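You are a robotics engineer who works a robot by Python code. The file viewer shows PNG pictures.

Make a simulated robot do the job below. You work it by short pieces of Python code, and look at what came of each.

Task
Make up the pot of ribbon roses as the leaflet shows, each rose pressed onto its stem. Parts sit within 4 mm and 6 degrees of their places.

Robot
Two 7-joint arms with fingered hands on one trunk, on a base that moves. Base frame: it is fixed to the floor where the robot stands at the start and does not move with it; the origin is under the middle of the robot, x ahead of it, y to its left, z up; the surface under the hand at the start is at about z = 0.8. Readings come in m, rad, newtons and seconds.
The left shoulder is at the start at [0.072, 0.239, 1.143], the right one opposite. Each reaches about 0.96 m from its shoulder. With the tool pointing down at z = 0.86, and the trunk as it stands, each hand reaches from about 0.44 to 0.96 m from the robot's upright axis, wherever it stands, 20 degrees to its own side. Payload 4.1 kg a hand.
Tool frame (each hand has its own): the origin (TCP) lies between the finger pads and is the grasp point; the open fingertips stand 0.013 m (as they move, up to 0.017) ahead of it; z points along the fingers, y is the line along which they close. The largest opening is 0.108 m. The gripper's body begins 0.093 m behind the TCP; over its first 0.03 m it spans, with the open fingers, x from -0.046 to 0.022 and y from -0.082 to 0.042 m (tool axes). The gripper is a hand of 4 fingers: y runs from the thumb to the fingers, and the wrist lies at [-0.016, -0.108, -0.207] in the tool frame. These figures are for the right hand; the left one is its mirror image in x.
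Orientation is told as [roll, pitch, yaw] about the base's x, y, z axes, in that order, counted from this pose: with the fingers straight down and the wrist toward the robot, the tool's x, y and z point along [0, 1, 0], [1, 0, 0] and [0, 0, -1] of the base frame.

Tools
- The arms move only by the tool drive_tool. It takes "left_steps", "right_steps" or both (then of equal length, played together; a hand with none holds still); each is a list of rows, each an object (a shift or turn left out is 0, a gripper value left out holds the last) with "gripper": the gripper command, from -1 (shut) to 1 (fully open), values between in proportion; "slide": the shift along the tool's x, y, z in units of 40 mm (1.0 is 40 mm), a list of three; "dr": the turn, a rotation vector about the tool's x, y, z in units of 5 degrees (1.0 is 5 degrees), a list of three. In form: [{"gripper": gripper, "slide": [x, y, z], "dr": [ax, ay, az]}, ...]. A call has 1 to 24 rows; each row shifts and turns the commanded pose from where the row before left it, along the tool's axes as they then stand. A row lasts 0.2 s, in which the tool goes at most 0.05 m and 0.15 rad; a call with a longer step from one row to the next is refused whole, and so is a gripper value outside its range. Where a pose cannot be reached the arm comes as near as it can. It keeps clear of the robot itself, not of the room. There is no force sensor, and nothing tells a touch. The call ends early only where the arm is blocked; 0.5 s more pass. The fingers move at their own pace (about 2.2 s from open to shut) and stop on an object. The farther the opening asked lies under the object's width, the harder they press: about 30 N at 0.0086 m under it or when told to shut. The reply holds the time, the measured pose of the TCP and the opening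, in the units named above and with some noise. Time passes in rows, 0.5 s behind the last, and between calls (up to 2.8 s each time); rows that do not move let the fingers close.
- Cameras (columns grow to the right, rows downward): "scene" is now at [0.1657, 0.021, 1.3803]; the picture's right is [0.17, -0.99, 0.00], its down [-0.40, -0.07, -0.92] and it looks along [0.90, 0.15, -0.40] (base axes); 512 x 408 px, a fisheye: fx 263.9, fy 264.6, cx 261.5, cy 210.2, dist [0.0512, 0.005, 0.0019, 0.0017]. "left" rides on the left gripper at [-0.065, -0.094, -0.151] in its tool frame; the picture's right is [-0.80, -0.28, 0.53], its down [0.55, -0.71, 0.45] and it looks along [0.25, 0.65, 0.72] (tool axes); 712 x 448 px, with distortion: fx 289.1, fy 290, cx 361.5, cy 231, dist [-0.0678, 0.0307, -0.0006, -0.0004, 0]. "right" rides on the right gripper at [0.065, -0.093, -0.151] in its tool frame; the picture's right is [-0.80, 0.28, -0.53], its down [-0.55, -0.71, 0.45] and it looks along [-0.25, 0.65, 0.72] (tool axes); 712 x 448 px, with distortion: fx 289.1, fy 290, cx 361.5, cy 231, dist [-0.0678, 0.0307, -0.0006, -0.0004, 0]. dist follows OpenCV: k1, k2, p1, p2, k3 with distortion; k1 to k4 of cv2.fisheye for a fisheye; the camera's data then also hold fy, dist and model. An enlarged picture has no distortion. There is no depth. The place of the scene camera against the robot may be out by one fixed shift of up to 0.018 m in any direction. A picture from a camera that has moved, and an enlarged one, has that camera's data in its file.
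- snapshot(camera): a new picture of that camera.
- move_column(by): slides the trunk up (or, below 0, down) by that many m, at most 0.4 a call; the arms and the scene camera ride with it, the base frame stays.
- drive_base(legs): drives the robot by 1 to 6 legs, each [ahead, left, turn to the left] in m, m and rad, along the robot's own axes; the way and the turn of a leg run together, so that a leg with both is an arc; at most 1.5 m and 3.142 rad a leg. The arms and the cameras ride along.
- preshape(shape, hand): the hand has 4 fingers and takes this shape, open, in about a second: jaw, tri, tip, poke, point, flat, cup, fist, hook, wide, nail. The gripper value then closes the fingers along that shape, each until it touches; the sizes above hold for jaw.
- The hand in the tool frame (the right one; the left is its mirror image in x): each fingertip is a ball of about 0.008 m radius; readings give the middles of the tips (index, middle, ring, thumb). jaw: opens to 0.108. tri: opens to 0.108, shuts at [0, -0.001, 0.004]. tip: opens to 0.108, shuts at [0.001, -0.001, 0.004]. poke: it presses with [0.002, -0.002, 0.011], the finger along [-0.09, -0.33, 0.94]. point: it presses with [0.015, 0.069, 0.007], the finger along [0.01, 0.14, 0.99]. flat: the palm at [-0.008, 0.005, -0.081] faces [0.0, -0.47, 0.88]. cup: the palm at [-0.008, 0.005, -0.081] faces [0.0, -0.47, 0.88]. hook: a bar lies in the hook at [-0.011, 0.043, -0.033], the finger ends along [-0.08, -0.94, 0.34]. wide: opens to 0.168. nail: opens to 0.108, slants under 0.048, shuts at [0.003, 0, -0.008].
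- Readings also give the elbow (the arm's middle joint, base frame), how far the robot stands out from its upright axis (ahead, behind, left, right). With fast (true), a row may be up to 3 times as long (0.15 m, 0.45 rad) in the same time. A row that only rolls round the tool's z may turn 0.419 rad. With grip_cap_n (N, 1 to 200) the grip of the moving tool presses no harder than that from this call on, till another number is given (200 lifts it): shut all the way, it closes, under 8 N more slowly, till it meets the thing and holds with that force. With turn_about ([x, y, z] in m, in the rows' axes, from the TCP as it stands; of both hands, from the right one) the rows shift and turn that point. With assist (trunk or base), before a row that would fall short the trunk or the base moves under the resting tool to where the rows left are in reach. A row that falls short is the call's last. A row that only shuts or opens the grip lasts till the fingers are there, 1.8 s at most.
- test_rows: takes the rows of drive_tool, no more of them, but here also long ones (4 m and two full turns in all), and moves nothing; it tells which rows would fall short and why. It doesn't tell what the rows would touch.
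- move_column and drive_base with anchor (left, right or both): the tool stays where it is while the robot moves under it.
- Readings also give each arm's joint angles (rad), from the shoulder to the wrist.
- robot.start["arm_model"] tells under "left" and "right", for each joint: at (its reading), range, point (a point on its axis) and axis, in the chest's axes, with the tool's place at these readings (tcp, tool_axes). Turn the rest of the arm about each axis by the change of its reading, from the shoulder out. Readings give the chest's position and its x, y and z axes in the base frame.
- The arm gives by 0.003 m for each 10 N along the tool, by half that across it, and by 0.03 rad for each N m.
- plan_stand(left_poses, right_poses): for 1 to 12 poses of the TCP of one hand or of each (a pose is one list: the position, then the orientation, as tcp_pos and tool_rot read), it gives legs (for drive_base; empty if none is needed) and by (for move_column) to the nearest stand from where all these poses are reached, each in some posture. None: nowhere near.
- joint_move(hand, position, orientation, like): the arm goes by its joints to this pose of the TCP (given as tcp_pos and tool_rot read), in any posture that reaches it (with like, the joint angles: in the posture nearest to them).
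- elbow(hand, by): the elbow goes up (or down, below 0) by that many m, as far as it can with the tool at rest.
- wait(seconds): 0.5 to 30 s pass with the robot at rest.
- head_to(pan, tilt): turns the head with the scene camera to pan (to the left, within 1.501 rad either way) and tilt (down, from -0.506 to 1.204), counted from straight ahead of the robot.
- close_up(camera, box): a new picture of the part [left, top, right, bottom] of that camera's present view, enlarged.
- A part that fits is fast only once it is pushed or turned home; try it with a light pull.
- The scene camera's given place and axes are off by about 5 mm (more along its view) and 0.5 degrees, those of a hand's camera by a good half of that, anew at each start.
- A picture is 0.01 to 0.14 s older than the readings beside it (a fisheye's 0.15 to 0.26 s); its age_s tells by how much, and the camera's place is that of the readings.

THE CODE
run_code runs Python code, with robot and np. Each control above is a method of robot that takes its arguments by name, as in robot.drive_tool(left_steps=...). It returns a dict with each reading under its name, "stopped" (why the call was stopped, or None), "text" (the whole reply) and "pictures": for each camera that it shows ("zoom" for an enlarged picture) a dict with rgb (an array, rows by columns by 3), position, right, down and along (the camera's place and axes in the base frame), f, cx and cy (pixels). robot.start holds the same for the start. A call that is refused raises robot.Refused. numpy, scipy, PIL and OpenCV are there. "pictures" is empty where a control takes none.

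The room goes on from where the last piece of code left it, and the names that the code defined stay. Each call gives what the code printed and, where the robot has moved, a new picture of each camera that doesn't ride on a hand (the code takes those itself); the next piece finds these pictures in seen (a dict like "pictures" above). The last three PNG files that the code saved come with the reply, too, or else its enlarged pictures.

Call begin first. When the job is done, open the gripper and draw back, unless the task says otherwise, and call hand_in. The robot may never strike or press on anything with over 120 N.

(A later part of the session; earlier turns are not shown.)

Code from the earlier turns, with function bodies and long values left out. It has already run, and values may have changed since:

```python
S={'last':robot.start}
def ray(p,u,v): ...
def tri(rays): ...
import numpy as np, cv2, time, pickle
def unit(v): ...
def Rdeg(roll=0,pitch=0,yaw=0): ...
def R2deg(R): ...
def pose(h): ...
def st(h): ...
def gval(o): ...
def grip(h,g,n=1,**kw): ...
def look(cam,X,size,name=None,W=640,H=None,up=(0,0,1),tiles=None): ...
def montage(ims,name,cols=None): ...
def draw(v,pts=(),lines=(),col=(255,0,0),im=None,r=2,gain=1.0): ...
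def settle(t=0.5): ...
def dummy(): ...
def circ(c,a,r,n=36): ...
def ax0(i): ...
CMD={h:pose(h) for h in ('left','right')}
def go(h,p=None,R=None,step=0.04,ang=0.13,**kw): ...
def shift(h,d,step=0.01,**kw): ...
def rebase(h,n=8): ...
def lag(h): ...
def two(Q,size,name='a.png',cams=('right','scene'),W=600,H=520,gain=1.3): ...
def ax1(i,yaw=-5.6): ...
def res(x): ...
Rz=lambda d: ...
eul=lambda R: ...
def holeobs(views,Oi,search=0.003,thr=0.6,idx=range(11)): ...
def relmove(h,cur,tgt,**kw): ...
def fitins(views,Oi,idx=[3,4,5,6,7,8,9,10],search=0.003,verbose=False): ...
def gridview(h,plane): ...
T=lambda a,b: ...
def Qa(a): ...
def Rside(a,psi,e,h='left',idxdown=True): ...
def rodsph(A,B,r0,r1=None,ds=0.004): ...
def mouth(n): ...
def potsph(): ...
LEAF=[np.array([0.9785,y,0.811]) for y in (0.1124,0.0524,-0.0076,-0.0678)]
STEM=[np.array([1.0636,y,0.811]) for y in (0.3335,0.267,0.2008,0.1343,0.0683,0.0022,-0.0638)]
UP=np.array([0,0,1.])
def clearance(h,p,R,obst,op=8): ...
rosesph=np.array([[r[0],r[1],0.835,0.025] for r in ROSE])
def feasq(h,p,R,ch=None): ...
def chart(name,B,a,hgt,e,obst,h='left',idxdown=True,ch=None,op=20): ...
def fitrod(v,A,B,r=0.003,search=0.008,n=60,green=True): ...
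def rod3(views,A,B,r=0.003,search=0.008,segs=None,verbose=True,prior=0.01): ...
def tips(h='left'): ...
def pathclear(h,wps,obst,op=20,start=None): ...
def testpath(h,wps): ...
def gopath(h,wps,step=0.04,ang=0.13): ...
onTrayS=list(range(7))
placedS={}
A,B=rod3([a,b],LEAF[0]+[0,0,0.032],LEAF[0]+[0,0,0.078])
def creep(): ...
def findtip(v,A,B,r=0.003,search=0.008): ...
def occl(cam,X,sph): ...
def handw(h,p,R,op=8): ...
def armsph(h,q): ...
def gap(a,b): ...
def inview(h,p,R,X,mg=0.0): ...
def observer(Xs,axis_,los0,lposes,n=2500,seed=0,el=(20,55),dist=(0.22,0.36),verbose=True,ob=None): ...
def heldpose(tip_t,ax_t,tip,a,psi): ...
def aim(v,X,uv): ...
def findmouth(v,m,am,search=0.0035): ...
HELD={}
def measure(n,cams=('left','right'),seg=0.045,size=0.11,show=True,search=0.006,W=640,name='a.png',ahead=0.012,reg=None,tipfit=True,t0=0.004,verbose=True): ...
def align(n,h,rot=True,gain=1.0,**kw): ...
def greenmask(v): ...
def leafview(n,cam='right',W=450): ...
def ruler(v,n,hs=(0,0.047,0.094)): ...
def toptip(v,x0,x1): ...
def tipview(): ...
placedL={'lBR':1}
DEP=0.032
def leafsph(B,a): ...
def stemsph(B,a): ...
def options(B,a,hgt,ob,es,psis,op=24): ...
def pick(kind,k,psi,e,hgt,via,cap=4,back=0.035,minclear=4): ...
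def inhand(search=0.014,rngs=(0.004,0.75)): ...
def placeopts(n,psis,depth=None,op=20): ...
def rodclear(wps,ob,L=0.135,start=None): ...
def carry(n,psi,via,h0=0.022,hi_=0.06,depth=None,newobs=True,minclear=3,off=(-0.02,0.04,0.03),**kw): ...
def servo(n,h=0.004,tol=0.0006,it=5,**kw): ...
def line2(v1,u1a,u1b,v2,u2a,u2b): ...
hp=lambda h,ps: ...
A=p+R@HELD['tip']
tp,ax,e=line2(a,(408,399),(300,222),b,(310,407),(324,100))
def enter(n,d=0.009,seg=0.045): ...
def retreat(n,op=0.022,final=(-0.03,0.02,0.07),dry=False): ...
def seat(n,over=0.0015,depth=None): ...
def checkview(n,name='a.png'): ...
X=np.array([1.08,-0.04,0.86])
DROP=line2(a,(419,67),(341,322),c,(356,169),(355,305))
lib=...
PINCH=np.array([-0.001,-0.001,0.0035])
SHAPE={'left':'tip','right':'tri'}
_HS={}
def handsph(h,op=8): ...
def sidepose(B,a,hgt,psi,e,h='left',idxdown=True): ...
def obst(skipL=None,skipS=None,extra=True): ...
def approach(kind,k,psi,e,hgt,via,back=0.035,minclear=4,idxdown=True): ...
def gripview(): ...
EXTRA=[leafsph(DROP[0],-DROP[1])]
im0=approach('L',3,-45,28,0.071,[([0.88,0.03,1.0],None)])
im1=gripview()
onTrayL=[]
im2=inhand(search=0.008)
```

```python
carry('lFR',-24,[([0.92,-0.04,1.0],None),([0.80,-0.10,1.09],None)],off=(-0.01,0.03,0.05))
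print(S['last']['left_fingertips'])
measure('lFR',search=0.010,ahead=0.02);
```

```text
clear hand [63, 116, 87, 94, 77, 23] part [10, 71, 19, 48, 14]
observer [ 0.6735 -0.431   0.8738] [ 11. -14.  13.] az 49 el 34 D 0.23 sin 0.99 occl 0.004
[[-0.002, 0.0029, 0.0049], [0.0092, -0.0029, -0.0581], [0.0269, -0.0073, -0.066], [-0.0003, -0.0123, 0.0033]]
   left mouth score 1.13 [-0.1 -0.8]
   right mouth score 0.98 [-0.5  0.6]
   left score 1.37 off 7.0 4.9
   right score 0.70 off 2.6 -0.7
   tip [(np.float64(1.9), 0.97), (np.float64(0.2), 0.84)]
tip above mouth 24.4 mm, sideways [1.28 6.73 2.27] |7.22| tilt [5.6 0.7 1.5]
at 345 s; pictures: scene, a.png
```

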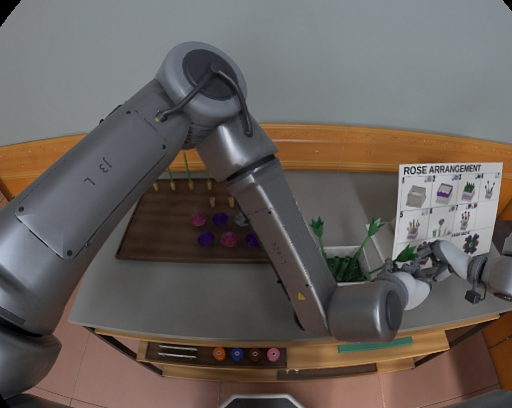

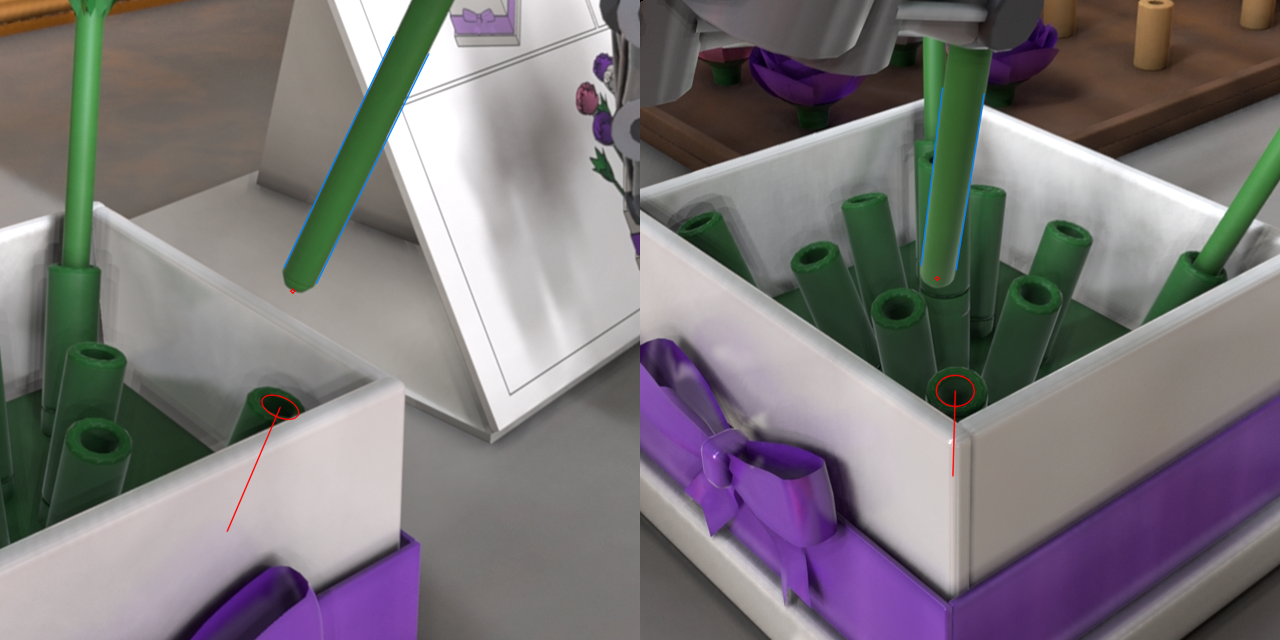

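```python
def pinchinfo():
    F=np.array(S['last']['left_fingertips'])[[0,3]]; o=[]
    for t in F:
        d=t-HELD['tip']; s=d@HELD['ax']; o.append((round(s*1000,1),(-(d-s*HELD['ax'])*1000).round(1).tolist()))
    print('pinch gap %.1f'%(np.linalg.norm(F[0]-F[1])*1000),'rod from index, thumb',o,'axis',HELD['ax'])
pinchinfo()
align('lFR',0.011); measure('lFR',seg=0.04,search=0.006,verbose=False,tipfit=False); pinchinfo()
print(servo('lFR',seg=0.04)); pinchinfo()
```

```text
pinch gap 15.4 rod from index, thumb [(np.float64(72.0), [2.3, -7.4, 2.7]), (np.float64(72.4), [1.0, 7.9, 4.1])] axis [ 0.8916  0.1193 -0.4369]
tip above mouth 11.9 mm, sideways [-1.34  2.39  0.38] |2.77| tilt [0.7 0.5 0.3]
pinch gap 15.4 rod from index, thumb [(np.float64(72.0), [2.6, -6.5, 3.5]), (np.float64(72.3), [1.1, 8.7, 4.9])] axis [ 0.8962  0.1257 -0.4255]
tip above mouth 3.5 mm, sideways [ 0.2  -0.58 -0.12] |0.62| tilt [0.5 0.4 0.2]
tip above mouth 3.3 mm, sideways [ 0.08 -0.26 -0.06] |0.28| tilt [0.6 0.5 0.3]
True
pinch gap 15.4 rod from index, thumb [(np.float64(72.0), [1.9, -6.0, 2.2]), (np.float64(72.3), [0.4, 9.2, 3.6])] axis [ 0.896   0.1253 -0.4261]
at 348 s; pictures: scene, a.png
```

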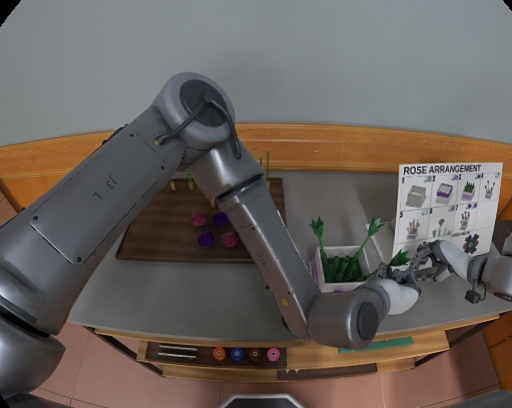

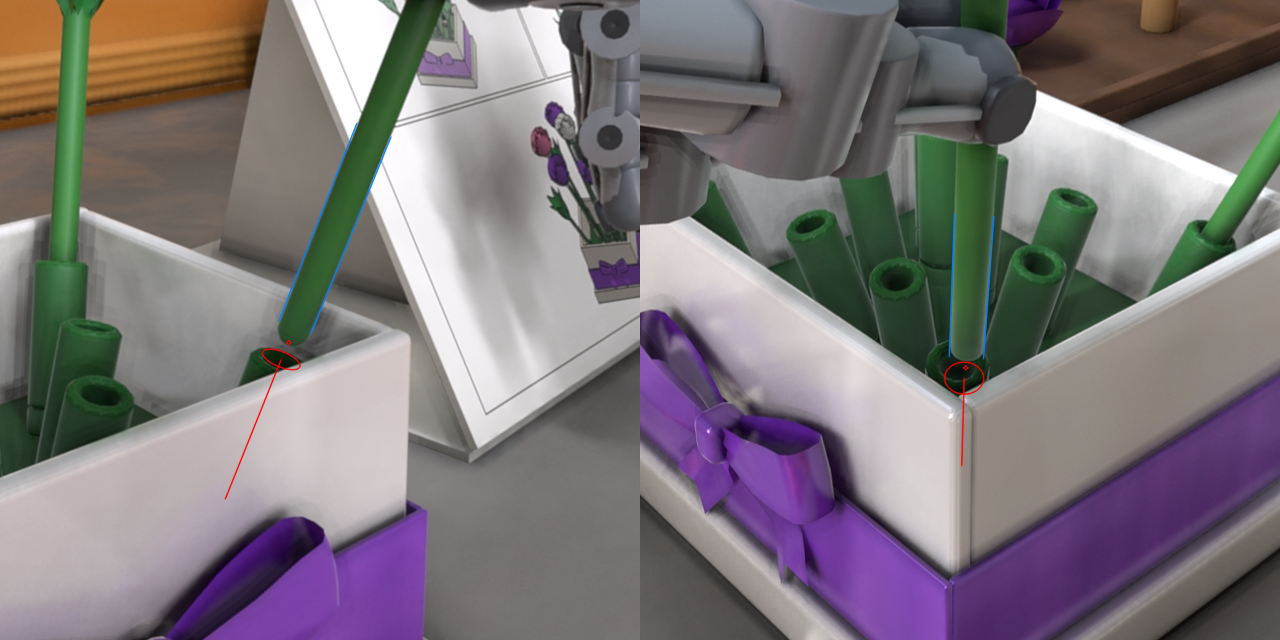

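```python
REG={'right':np.array([-0.25,0.6])}
def servo(n,h=0.004,tol=0.0006,it=5,**kw):
    for i in range(it):
        align(n,h,rot=HELD['ang']>1.2,gain=0.85 if i else 1); measure(n,tipfit=False,verbose=False,search=0.005,t0=0.007,reg=REG,**kw)
        if np.linalg.norm(HELD['lat'])<tol and HELD['ang']<2: return True
    return False
measure('lFR',tipfit=False,seg=0.03,reg=REG,search=0.004)
ok=servo('lFR',seg=0.03); ims=HELD['ims']
if ok: enter('lFR',seg=0.04); pinchinfo(); montage([cv2.resize(i,None,fx=0.7,fy=0.7) for i in ims+HELD['ims']],'a.png',2)
```

```text
left mouth score 1.02 [-2.6 -3.6]
   right mouth score 0.00 [-0.2  0.6]
   left score 1.21 off -0.1 -0.1
   right score 0.89 off -1.3 -1.2
tip above mouth 3.3 mm, sideways [ 0.88 -1.35 -0.19] |1.62| tilt [0.4 0.3 0.2]
tip above mouth 4.3 mm, sideways [-0.31  0.65  0.12] |0.72| tilt [0.4 0.3 0.2]
tip above mouth 3.7 mm, sideways [-0.15 -0.72 -0.25] |0.78| tilt [0.4 0.3 0.2]
tip above mouth 6.1 mm, sideways [ 0.03 -0.47 -0.13] |0.49| tilt [0.6 0.1 0.2]
lag [-0.3  1.3  1.8]
   left mouth score 0.79 [-1.5 -3. ]
   right mouth score 0.00 [-0.2  0.6]
   left score 1.27 off -3.1 -2.5
   right score 0.87 off 0.6 0.6
tip above mouth -10.2 mm, sideways [-1.13 -1.06 -0.57] |1.65| tilt [-0.5  1.1  0.2]
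pinch gap 15.4 rod from index, thumb [(np.float64(71.9), [1.4, -4.4, 1.8]), (np.float64(72.6), [0.2, 10.9, 3.2])] axis [ 0.8992  0.1035 -0.4252]
at 351 s; pictures: scene, a.png
```

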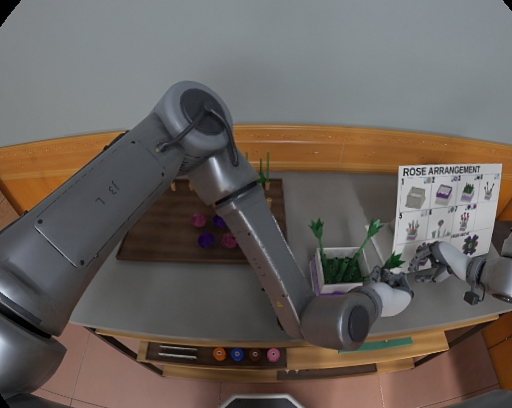

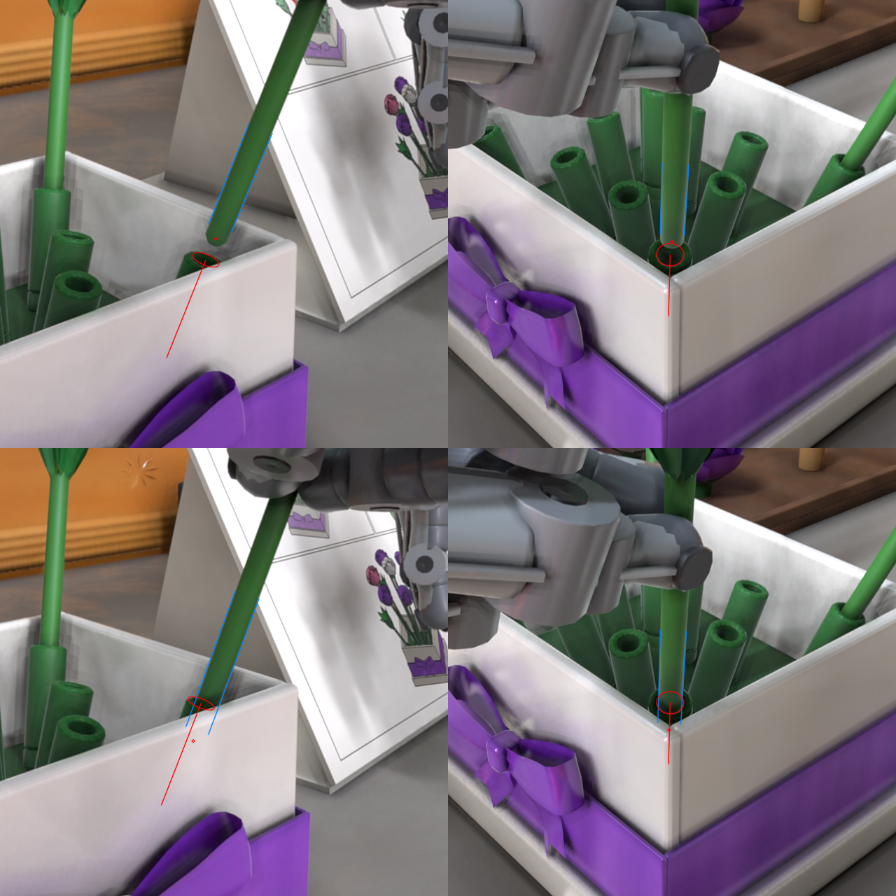

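```python
HELD['lat']*=0.5; seat('lFR'); checkview('lFR')
```

```text
lag [-1.6 -0.2  2.1] [[-0.002, 0.0029, 0.0049], [0.0092, -0.0029, -0.0581], [0.0269, -0.0073, -0.066], [-0.0003, -0.0123, 0.0033]]
at 353 s; pictures: scene, a.png
```

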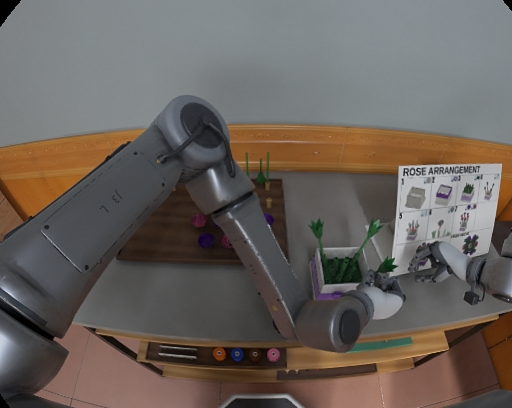

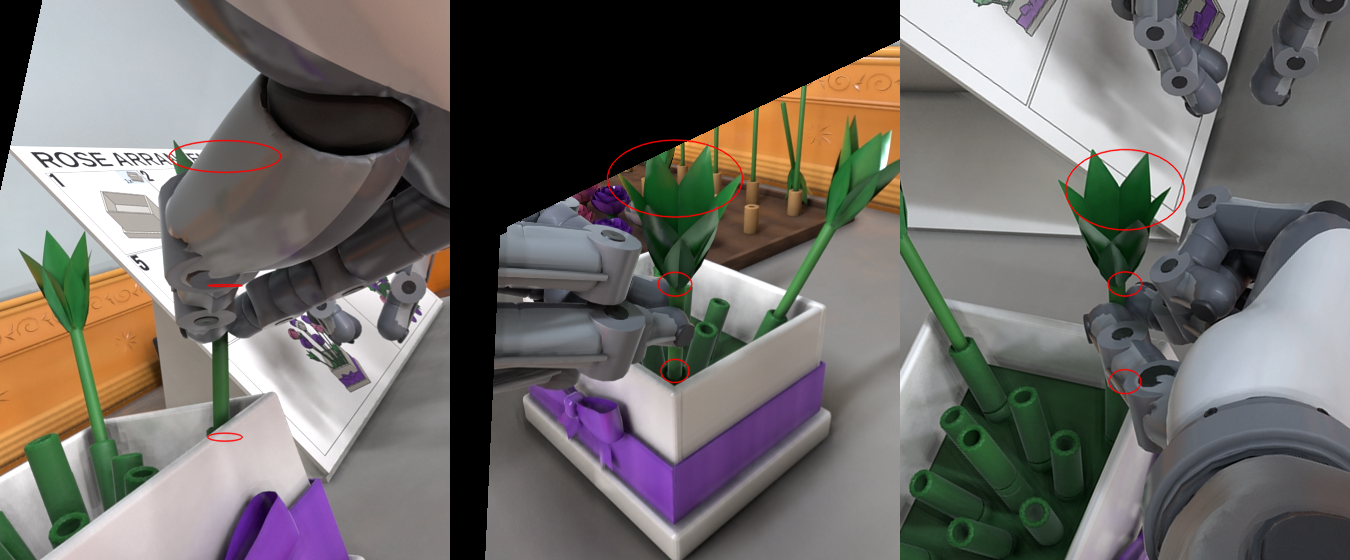

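```python
retreat('lFR',final=(-0.01,0.03,0.09)); checkview('lFR')
st('left')
ob=obst(extra=False); E,dn=DROP[0],DROP[1]
print('pinch s mm from the free end; rod up axis = toward free end')
for s_ in (0.012,0.025):
  for idn in (True,False):
    print('s',s_,'index down',idn)
    for e in (30,50,70):
        row=''
        for ps in range(60,-121,-15):
            p,R=sidepose(E,dn,-s_,ps,e,idxdown=idn); c=clearance('left',p,R,ob,20)*1000
            row+=('%4d'%min(c,99) if feasq('left',p,R) is not None else '   .')
        print('e=%d'%e,row)
print('    ',''.join('%4d'%x for x in range(60,-121,-15)))
```

```text
retreat [-0.83  0.53 -0.17] [ 9. 12. 17. 25. 38.] [20. 21. 23. 26. 31.] [11, 30]
left p [ 0.5999 -0.2405  0.999 ] rpy [  69.56   12.95 -112.47] open 0.0237 q [1.73, 0.175, -1.991, 2.353, -0.112, -1.382, 0.59] t 357.4
pinch s mm from the free end; rod up axis = toward free end
s 0.012 index down True
e=30    0  -4  -8  -9  -7  -3   0  -8   .   .   .   .   .
e=50   -7  -4  -8  -9  -7  -3   0  -8   .   .   .   .   .
e=70   -2  -5  -7  -9  -7  -3  -2  -1   .   .   .   .   .
s 0.012 index down False
e=30    .   .   .   .  -6  -2   0  -7 -10  -8 -18 -16   .
e=50    .   .   .  -8  -6  -2   0  -7 -10  -4  -5  -5  -1
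e=70    .   .   .   .  -5  -2  -1  -4  -3  -9 -10  -8  -3
s 0.025 index down True
e=30    0   0 -11 -12  -9  -6  -3 -11   .   .   .   .   .
e=50   -9  -5  -4  -8  -9  -6  -3 -11   .   .   .   .   .
e=70   -3  -8 -10  -8  -9  -6  -6   .   .   .   .   .   .
s 0.025 index down False
e=30    .   .   .   .  -8  -5  -3 -10 -11 -10 -19 -14   .
e=50    .   .   .   .  -8  -5  -3  -9 -10  -3  -4  -8   0
e=70    .   .   .   .  -8  -5  -3  -6  -8  -9  -9  -9  -5
       60  45  30  15   0 -15 -30 -45 -60 -75 -90-105-120
at 357 s; pictures: scene, a.png
```

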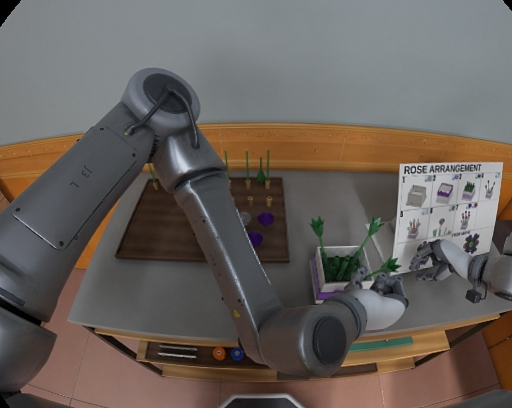

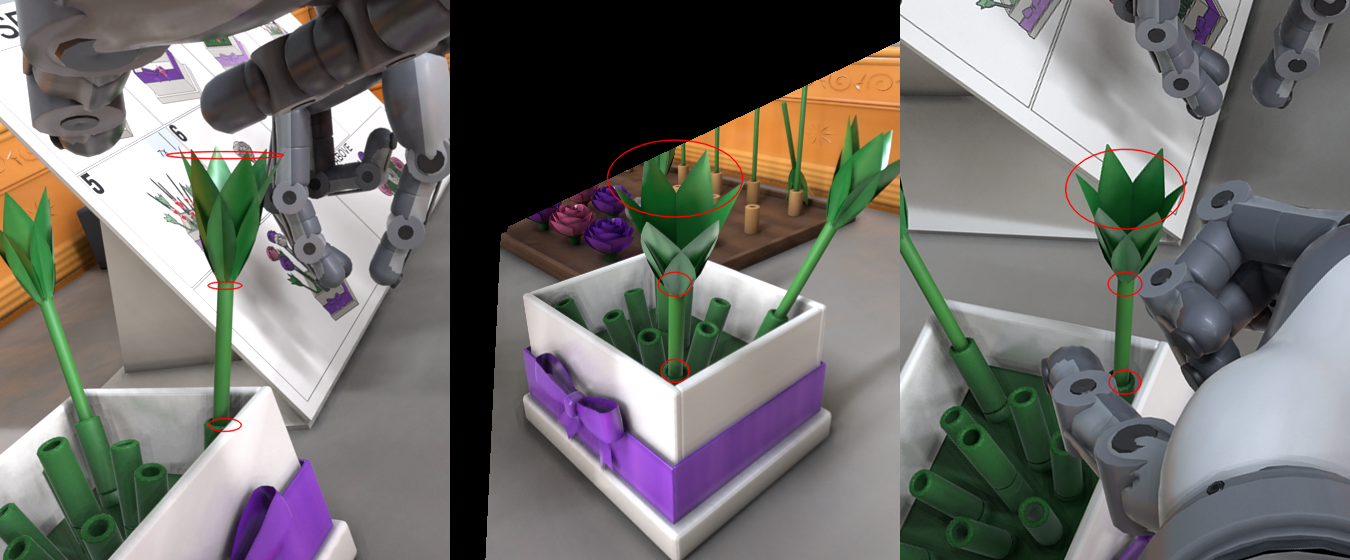

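```python
R1=Rside(UP,-35,30); R2=Rside(UP,30,30)
wps=[([0.62,-0.15,1.08],CMD['left'][1]),([0.80,-0.02,1.08],R1),([0.96,0.0,0.95],R1)]
print(pathclear('left',wps,obst(),22)); gopath('left',wps); rebase('left',1); settle()
X=DROP[0]-DROP[1]*0.05
d1=look('left',X,0.17,W=650,H=700)
wps=[([0.93,-0.03,0.97],R1),([0.96,-0.07,0.97],R2)]; print(pathclear('left',wps,obst(),22)); gopath('left',wps); rebase('left',1); settle()
d2=look('left',X,0.17,W=650,H=700)
A,B=rod3([d1,d2],DROP[0]-DROP[1]*0.004,DROP[0]-DROP[1]*0.075,search=0.005); ax=unit(B-A); T=[findtip(v,A-ax*0.004,B) for v in (d1,d2)]; print(T,ax)
S6=rod3([d1,d2],STEM[6]+[0,0,0.05],STEM[6]+[0,0,0.14],search=0.004); print(S6)
E=(T[0][0]+T[1][0])/2; dn=-ax
montage([draw(v,[E],[[E,E+ax*0.085],circ(E+ax*0.131,ax,0.02)],gain=1.3) for v in (d1,d2)],'a.png')
```

```text
[48, 113, 80]
left hand would fall short: row 2 (row 2: the arm would meet the robot's body; short by 0.034 m and 0.0 rad; another posture of the arm reaches the last pose; with assist the robot looks for a place from which the rows are in reach)
left fingertips at the last pose, as now bent (base frame): [[0.909, 0.27, 0.95], [0.876, 0.306, 
Traceback (most recent call last):
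  File "code89", line 4, in <module>
    print(pathclear('left',wps,obst(),22)); gopath('left',wps); rebase('left',1); settle()
                                            ~~~~~~^^^^^^^^^^^^
RuntimeError: not in reach
at 357 s; pictures: scene
```

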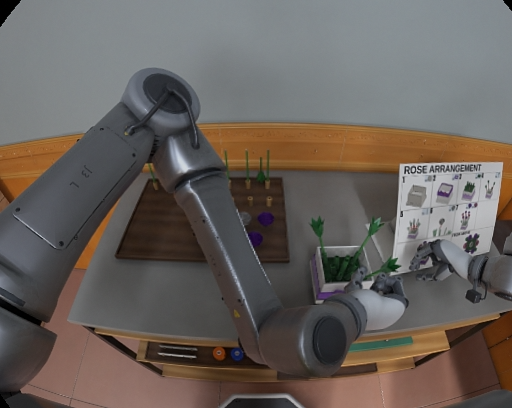

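```python
wps=[([0.63,-0.24,1.07],R1),([0.80,-0.08,1.08],R1),([0.96,0.0,0.95],R1)]
print(pathclear('left',wps,obst(),22)); gopath('left',wps); rebase('left',1); settle()
X=DROP[0]-DROP[1]*0.05
d1=look('left',X,0.17,W=650,H=700)
wps=[([0.93,-0.03,0.97],R1),([0.96,-0.07,0.97],R2)]; print(pathclear('left',wps,obst(),22)); gopath('left',wps); rebase('left',1); settle()
d2=look('left',X,0.17,W=650,H=700)
A,B=rod3([d1,d2],DROP[0]-DROP[1]*0.004,DROP[0]-DROP[1]*0.075,search=0.005); ax=unit(B-A); T=[findtip(v,A-ax*0.004,B) for v in (d1,d2)]; print(T,ax)
S6=rod3([d1,d2],STEM[6]+[0,0,0.05],STEM[6]+[0,0,0.14],search=0.004); print(S6)
E=(T[0][0]+T[1][0])/2; dn=-ax
montage([draw(v,[E],[[E,E+ax*0.085],circ(E+ax*0.131,ax,0.02)],gain=1.3) for v in (d1,d2)],'a.png')
```

```text
[44, 89, 80]
LAG left [-0.0038  0.0033  0.0043] time: 361.0
left_tcp_pos: [0.9111, 0.2903, 0.9543]
left_tool_rot: [1.043, 0.001, -1.874]
left_opening: 0.0235
left_shape: tip
left_fingertips: [[0.0002, 0.0191, 0.0039], [0.0104, -0.0047, -0.0508], [0
[89, 54]
   left score 1.25 off 0.2 -1.3
   left score 1.23 off -1.0 -0.8
[(array([ 1.0563, -0.0414,  0.9392]), 0.872880220413208), (array([ 1.0566, -0.0414,  0.9383]), 0.86839359998703)] [ 0.3586 -0.     -0.9335]
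   left score 1.30 off -0.7 -0.7
   left score 1.25 off -0.1 -0.1
[array([ 1.0628, -0.0639,  0.8585]), array([ 1.0628, -0.0639,  0.9485])]
at 365 s; pictures: scene, a.png
```

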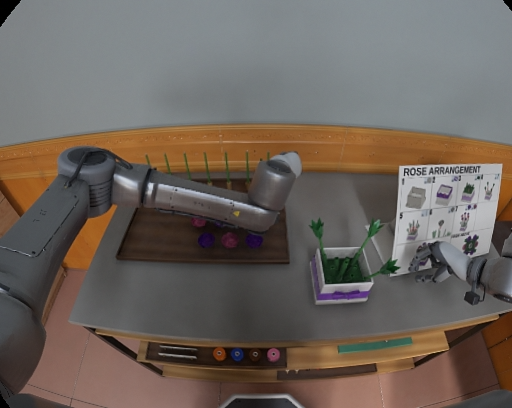

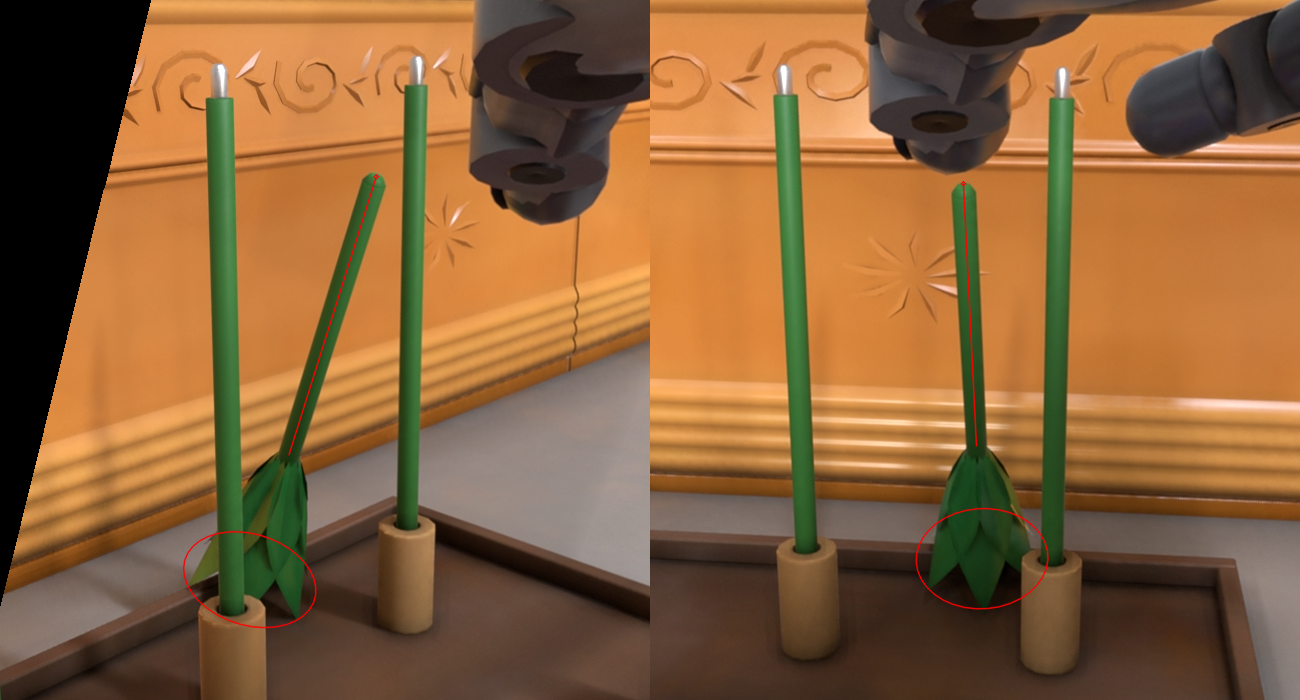

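```python
STEM[6][:2]=[1.063,-0.0639]
ob=obst(extra=False); res=[]
for s_ in (0.010,0.014):
  for idn in (True,False):
    for e in range(0,81,10):
      for ps in range(-120,61,6):
        p,R=sidepose(E,dn,-s_,ps,e,idxdown=idn); c=min(clearance('left',p-R[:,2]*b,R,ob,16) for b in (0,0.01,0.025))
        res.append((c,s_,idn,e,ps))
res.sort(reverse=True); k=0
for c,s_,idn,e,ps in res[:150]:
    p,R=sidepose(E,dn,-s_,ps,e,idxdown=idn); q=feasq('left',p,R)
    if q is not None: print(round(c*1000,1),s_,idn,e,ps,q.round(2)); k+=1
    if k>14: break
dummy()
```

```text
2.7 0.01 False 80 -114 [ 1.    0.38 -0.88  1.28  0.49 -0.81  0.65]
2.6 0.01 False 80 -30 [ 1.01 -0.15 -0.47  0.83 -0.49 -1.44  1.94]
2.5 0.01 False 80 -120 [ 1.04  0.41 -0.92  1.27  0.62 -0.77  0.52]
2.3 0.01 False 80 -108 [ 0.97  0.34 -0.84  1.29  0.36 -0.85  0.76]
1.9 0.01 True 40 -30 [ 0.95  0.47 -0.76  1.29  1.54 -0.66 -2.1 ]
1.8 0.01 True 30 -30 [ 0.88  0.45 -0.68  1.28  1.67 -0.61 -2.41]
1.8 0.01 False 60 -24 [ 0.8  -0.3  -0.16  0.94 -1.01 -1.11  2.13]
1.7 0.01 False 70 -24 [ 0.91 -0.26 -0.25  0.87 -0.81 -1.3   2.05]
1.7 0.01 False 50 -24 [ 0.71 -0.3  -0.15  0.97 -1.16 -0.94  2.31]
1.7 0.01 False 80 -24 [ 1.05 -0.18 -0.44  0.75 -0.5  -1.47  2.03]
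1.7 0.01 True 50 -30 [ 1.03  0.47 -0.81  1.25  1.49 -0.77 -1.9 ]
1.6 0.01 False 40 -24 [ 0.91  0.2  -0.8   1.29  2.62  1.3  -0.57]
1.6 0.01 False 80 -102 [ 0.94  0.3  -0.8   1.29  0.25 -0.9   0.86]
1.6 0.01 False 40 -30 [ 0.9   0.26 -0.82  1.34  2.67  1.22 -0.62]
1.5 0.01 True 20 -30 [ 0.81  0.38 -0.53  1.21  1.83 -0.65 -2.79]
at 365 s; pictures: z.png
```

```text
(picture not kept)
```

```python
pg,Rg=sidepose(E,dn,-0.011,-30,40); z=Rg[:,2]
wps=[([0.96,-0.02,1.02],Rg),(pg-z*0.07,Rg),(pg-z*0.035,Rg)]
print(pathclear('left',wps,obst(),16),pathclear('left',wps+[(pg,Rg)],ob,16),testpath('left',wps+[(pg,Rg)]))
r=grip('left',gval(0.016)); print(r['left_opening'])
gopath('left',wps); rebase('left',1); go('left',*wps[-1]); rebase('left',2)
X=E-dn*0.011
def chk(back):
    p,R=pose('left'); v=look('left',X-dn*0.015,0.09,W=500,H=560); a_,b_,q,s=fitrod(v,X-dn*0.015,X-dn*0.05,search=0.005)
    Xs=X+s*(((a_+b_)/2-X)@s); d=Xs-(p+R@PINCH+R[:,2]*back); print('stalk - pinch',(R.T@d*1000).round(1),'score',round(q,2),[S['last']['left_fingertips'][i] for i in (0,3)])
    return d,draw(v,tips()[[0,3]],[[E,E-dn*0.085]],gain=1.3)
go('left',pg-z*0.018,Rg,step=0.008); d,i0=chk(0.018)
shift('left',d*0.7+z*0.009,step=0.005); d,i1=chk(0.009)
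shift('left',d*0.7+z*0.009,step=0.004); d,i2=chk(0)
montage([i0,i1,i2],'a.png')
```

```text
[65, 45, 20] [65, 45, 20, 2] True
0.0134
stalk - pinch [-0.6  1.3  0.4] score 1.32 [[-0.0007, 0.0166, 0.0041], [0.0004, -0.0177, 0.0037]]
stalk - pinch [-1.1  1.   0.2] score 1.31 [[-0.0007, 0.0166, 0.0041], [0.0004, -0.0177, 0.0037]]
stalk - pinch [-2.   0.9  0.4] score 1.3 [[-0.0007, 0.0166, 0.0041], [0.0004, -0.0177, 0.0037]]
at 374 s; pictures: scene, a.png
```

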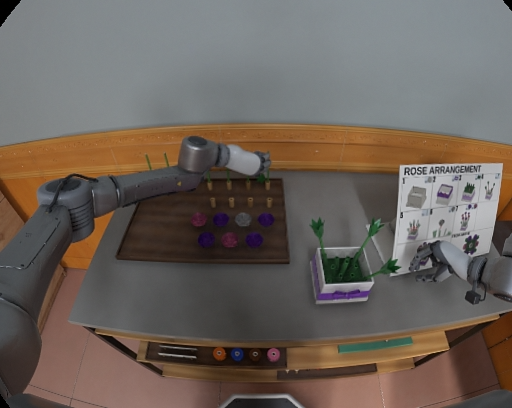

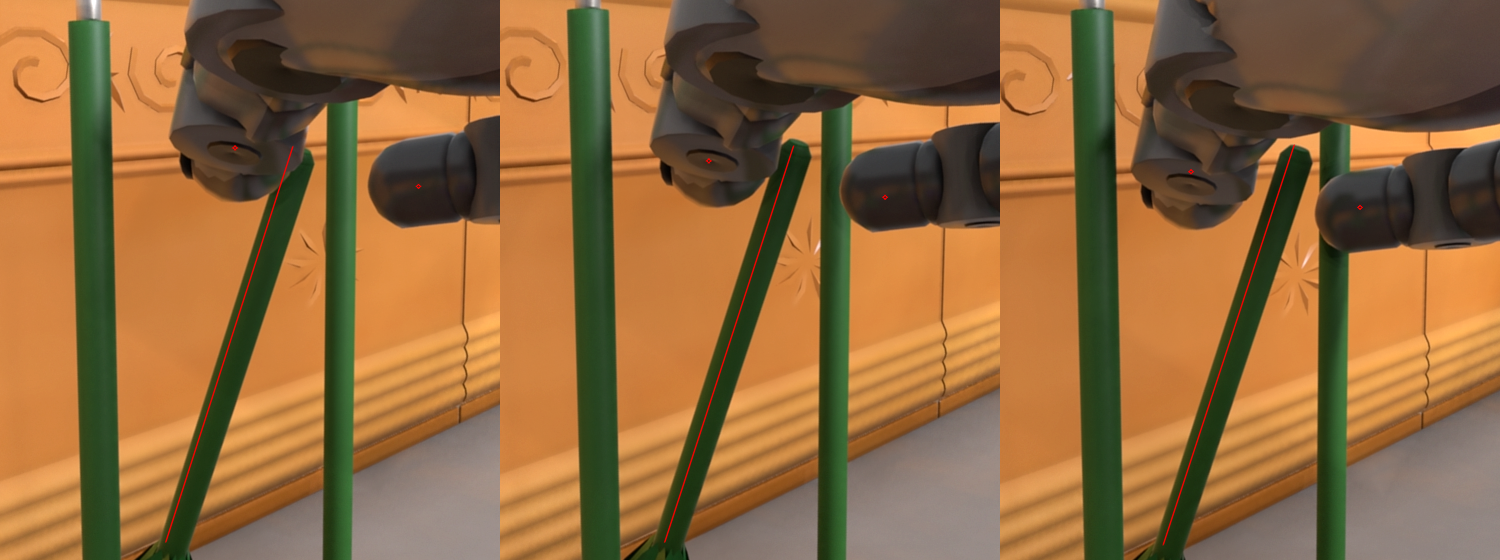

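```python
shift('left',d*0.7-dn*0.002+z*0.0007,step=0.004); d,i0=chk(0)
grip('left',-1,n=4,grip_cap_n=5); d,i1=chk(0)
shift('left',[0,0.006,0.025],step=0.005); print([S['last']['left_fingertips'][i] for i in (0,3)])
v=look('left',X-dn*0.05+[0,0,0.025],0.16,W=500,H=560)
montage([i0,i1,draw(v,gain=1.3)],'a.png')
```

```text
stalk - pinch [ 2.3 -1.2 -2.4] score 1.29 [[-0.0007, 0.0166, 0.0041], [0.0004, -0.0177, 0.0037]]
stalk - pinch [ 1.5  1.3 -3. ] score 1.29 [[-0.0009, 0.0089, 0.0044], [-0.0006, -0.0081, 0.0028]]
[[-0.0009, 0.0089, 0.0044], [-0.0006, -0.0081, 0.0028]]
at 378 s; pictures: scene, a.png
```

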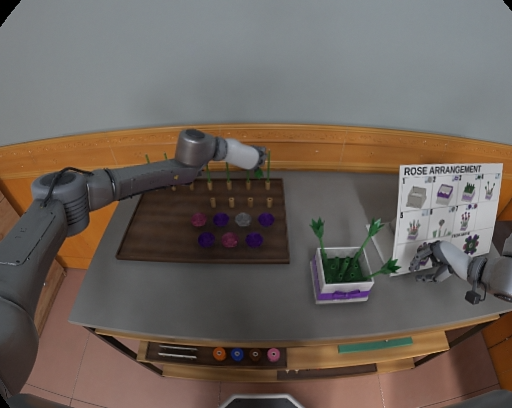

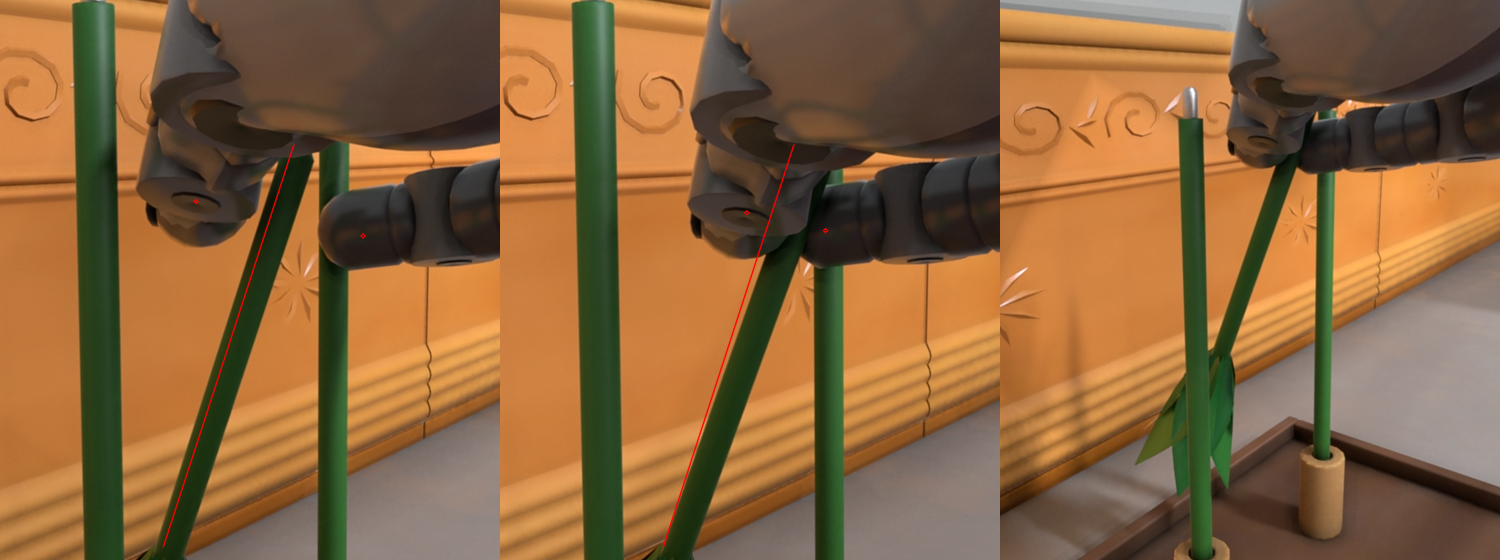

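```python
EXTRA=[]
p,R=pose('left'); HELD.update(tip=R.T@(p+R@PINCH+dn*0.014-p),ax=R.T@(-dn),kind='L')
p,R=CMD['left']
Rl=Rside(UP,0,24)
P0=np.array([0.925,0.265,0.97])
wps=[(p+[0,0.004,0.018],R),(p+[-0.13,0.004,0.025],R),([0.92,0.05,1.03],R),(P0+[0,0,0.05],Rl),(P0,Rl)]
print(pathclear('left',wps,obst(),8),rodclear(wps,obst()))
gopath('left',wps[:2],step=0.012); gopath('left',wps[2:],step=0.025,ang=0.1); rebase('left',1)
p,R=pose('left'); print([S['last']['left_fingertips'][i] for i in (0,3)]); A=p+R@HELD['tip']; ax=R@HELD['ax']; print(ax)
a=look('left',A+ax*0.07,0.18,W=500,H=600); c=look('scene',A+ax*0.07,0.18,W=500,H=600)
montage([draw(v,[],[[A,A+ax*0.085],circ(A+ax*0.131,ax,0.02)],gain=1.3) for v in (a,c)],'a.png')
```

```text
[3, 12, 109, 136, 125] [21, 6, 26, 63, 79]
[[-0.0009, 0.0089, 0.0044], [-0.0006, -0.0081, 0.0028]]
[ 0.2722 -0.0034 -0.9622]
at 385 s; pictures: scene, a.png
```

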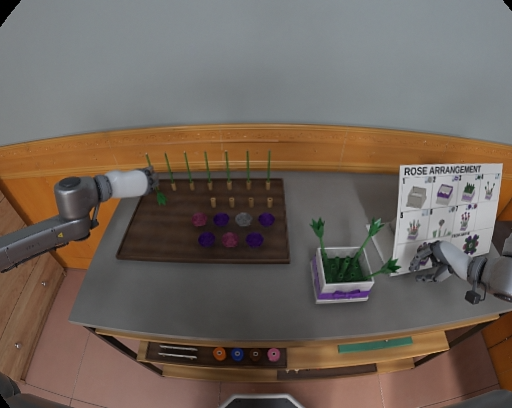

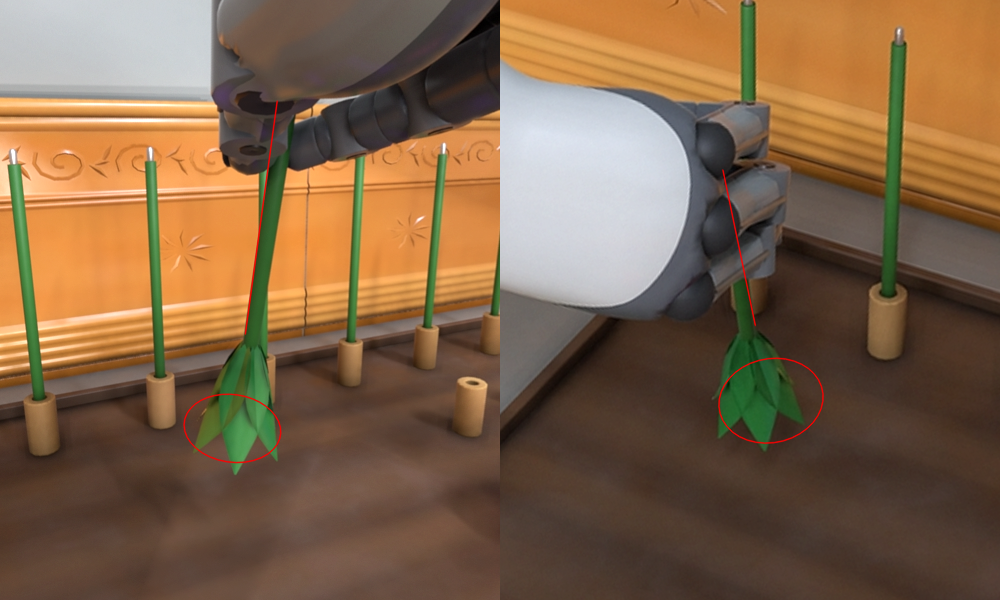

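```python
C0=np.array([0.952,0.265,0.8085]); wps=[]
for th in np.linspace(77,0,12):
    t=np.radians(th); P=C0-0.118*np.array([np.cos(t),0,-np.sin(t)])-0.02*np.array([-np.sin(t),0,-np.cos(t)])
    Rk=Rside(UP,0,24+(77-th)/77*28); wps.append((P-Rk@PINCH,Rk))
wps=[(wps[0][0]+[0,0,0.02],wps[0][1])]+wps
print(wps[1][0],wps[-1][0],pathclear('left',wps,obst(),8))
gopath('left',wps[:1],step=0.02); rebase('left',1)
gopath('left',wps[1:7],step=0.008); i0=look('scene',[0.90,0.265,0.85],0.22,W=500,H=500)
gopath('left',wps[7:],step=0.008); print(lag('left'),[S['last']['left_fingertips'][i] for i in (0,3)])
i1=look('scene',[0.90,0.265,0.85],0.22,W=500,H=500); i2=look('left',[0.89,0.265,0.82],0.18,W=500,H=500)
montage([draw(v,gain=1.4) for v in (i0,i1,i2)],'a.png')
```

```text
[0.9422 0.264  0.9303] [0.8326 0.264  0.8319] [108, 89, 93, 98, 94, 87, 79, 69, 58, 46, 33, 19, 5]
[-0.3 -0.1 -0.7] [[-0.002, 0.0081, 0.0041], [-0.0017, -0.0082, 0.0028]]
at 392 s; pictures: scene, a.png
```

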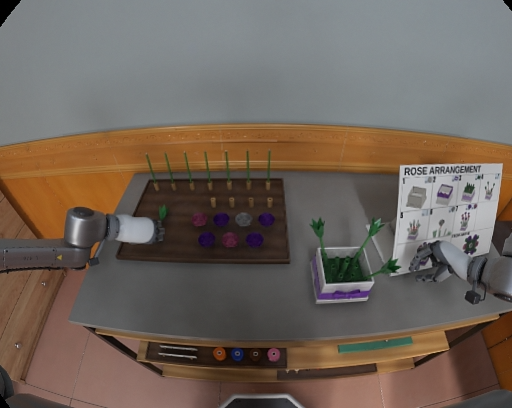

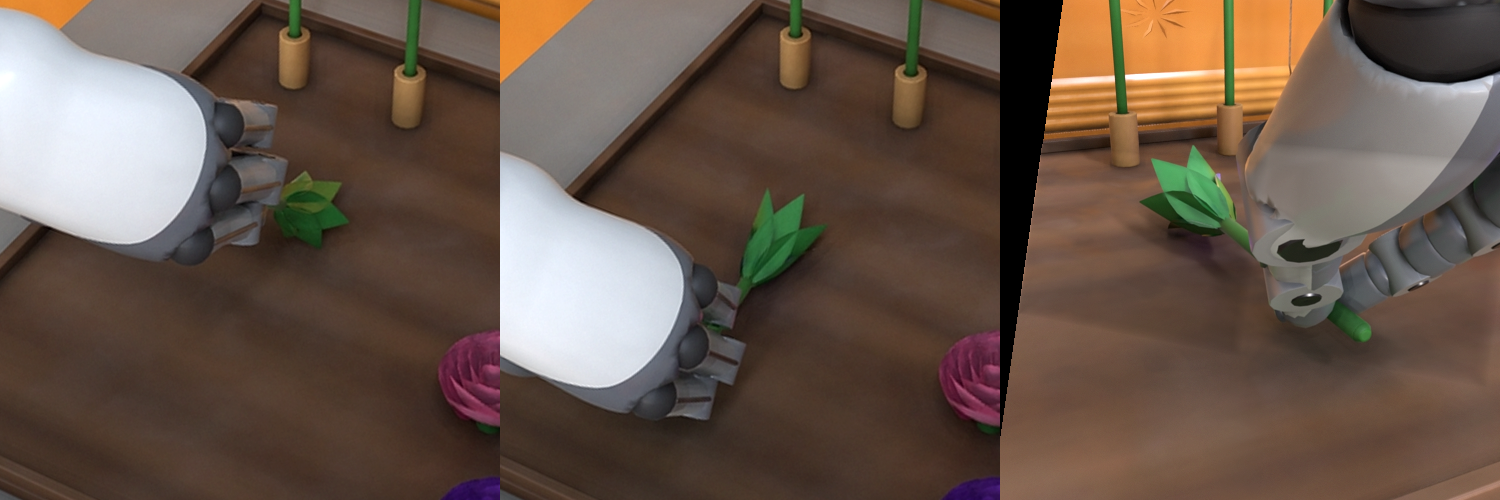

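```python
shift('left',[0,0,-0.006],step=0.003); grip('left',gval(0.022),n=2)
Rt=Rdeg(0,15,-90)
gopath('left',[(CMD['left'][0]+[0,0,0.04],CMD['left'][1]),([0.87,0.31,0.90],Rdeg(0,0,-90))],step=0.02); rebase('left',1); settle(1)
X=np.array([0.885,0.265,0.82])
a=look('left',X,0.18,W=700,H=600); c=look('scene',X,0.18,W=700,H=600)
montage([draw(v,gain=1.4) for v in (a,c)],'a.png')
```

```text
at 397 s; pictures: scene, a.png
```

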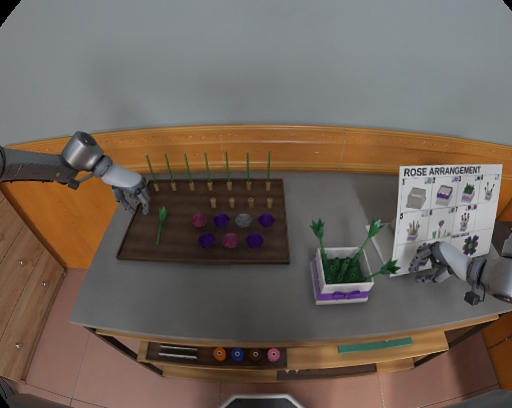

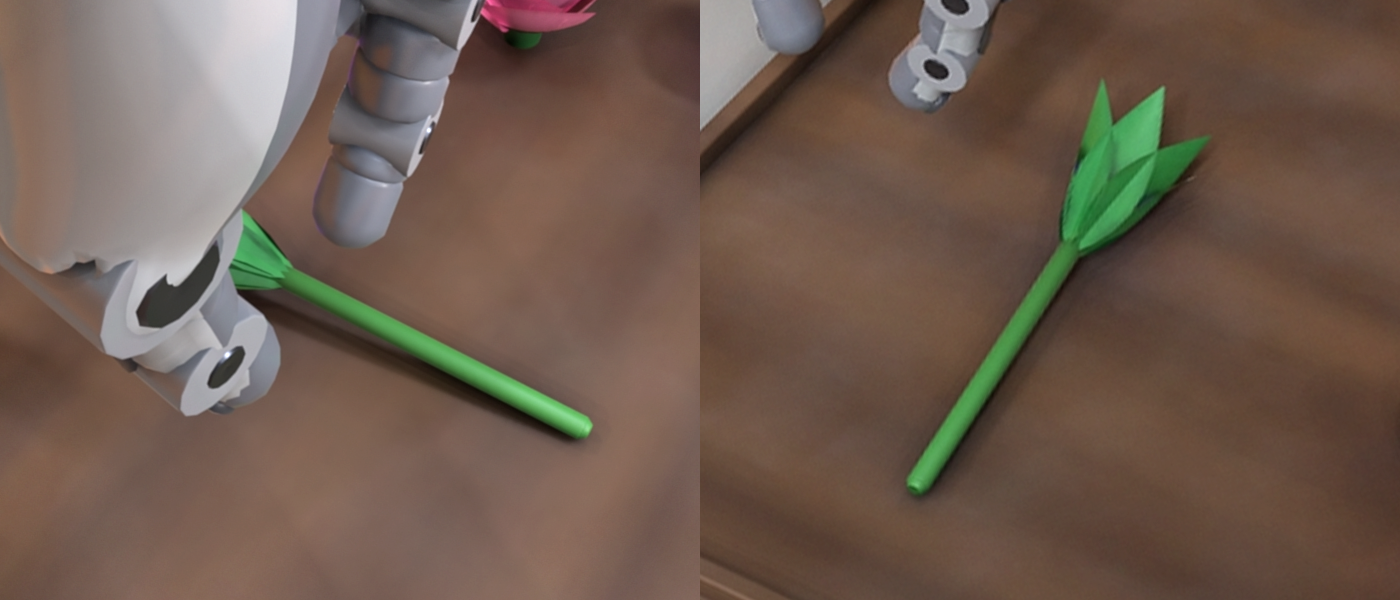

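```python
E,e1=tri([ray(a,590,429),ray(c,216,489)]); N,e2=tri([ray(a,285,275),ray(c,370,248)]); print(E,e1,N,e2,np.linalg.norm(N-E))
def lyingpose(E,al,hgt,e):
    e=np.radians(e); ax_t=np.array([np.cos(e),0,-np.sin(e)]); ut=np.array([np.sin(e),0,np.cos(e)]); u=unit(-UP+al[2]*al)
    R=np.array([u,np.cross(al,u),al]).T@np.array([ut,np.cross(ax_t,ut),ax_t]); return E+al*hgt-R@PINCH,R
al=unit(N-E); pg,Rg=lyingpose(E,al,0.072,26); print(pg,R2deg(Rg))
wps=[(pg+[0,0,0.05],Rg),(pg+[0,0,0.03],Rg)]; print(pathclear('left',wps+[(pg,Rg)],obst(),22),testpath('left',wps+[(pg,Rg)]))
gopath('left',wps,step=0.02); rebase('left',1); go('left',*wps[-1]); settle(); rebase('left',2)
a2=look('left',X,0.14,W=700,H=600); c=look('scene',X,0.14,W=700,H=600)
A,B=rod3([a,a2,c],E+al*0.004,E+al*0.07,search=0.005); al=unit(B-A); E,q=findtip(a2,A-al*0.004,B); print(E,al,q,E+al*0.072)
montage([draw(v,np.r_[[E],tips()[[0,3]]],[[E,E+al*0.085]],gain=1.4) for v in (a2,c)],'a.png')
```

```text
[0.8173 0.2635 0.8128] [0.00018916334343224107, 0.00018916334343225662] [0.9021 0.2687 0.8227] [0.00021361175893760333, 0.00021361175893764935] 0.08549469057425546
[0.8908 0.267  0.8241] [-19.3395   0.     -86.5207]
[48, 28, -2] True
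   left score 1.10 off 0.7 0.2
   left score 1.12 off 1.7 1.3
   scene score 1.39 off 0.2 -0.2
[0.8165 0.2643 0.8117] [0.9916 0.0543 0.1176] 0.682338535785675 [0.8879 0.2682 0.8202]
at 400 s; pictures: scene, a.png
```

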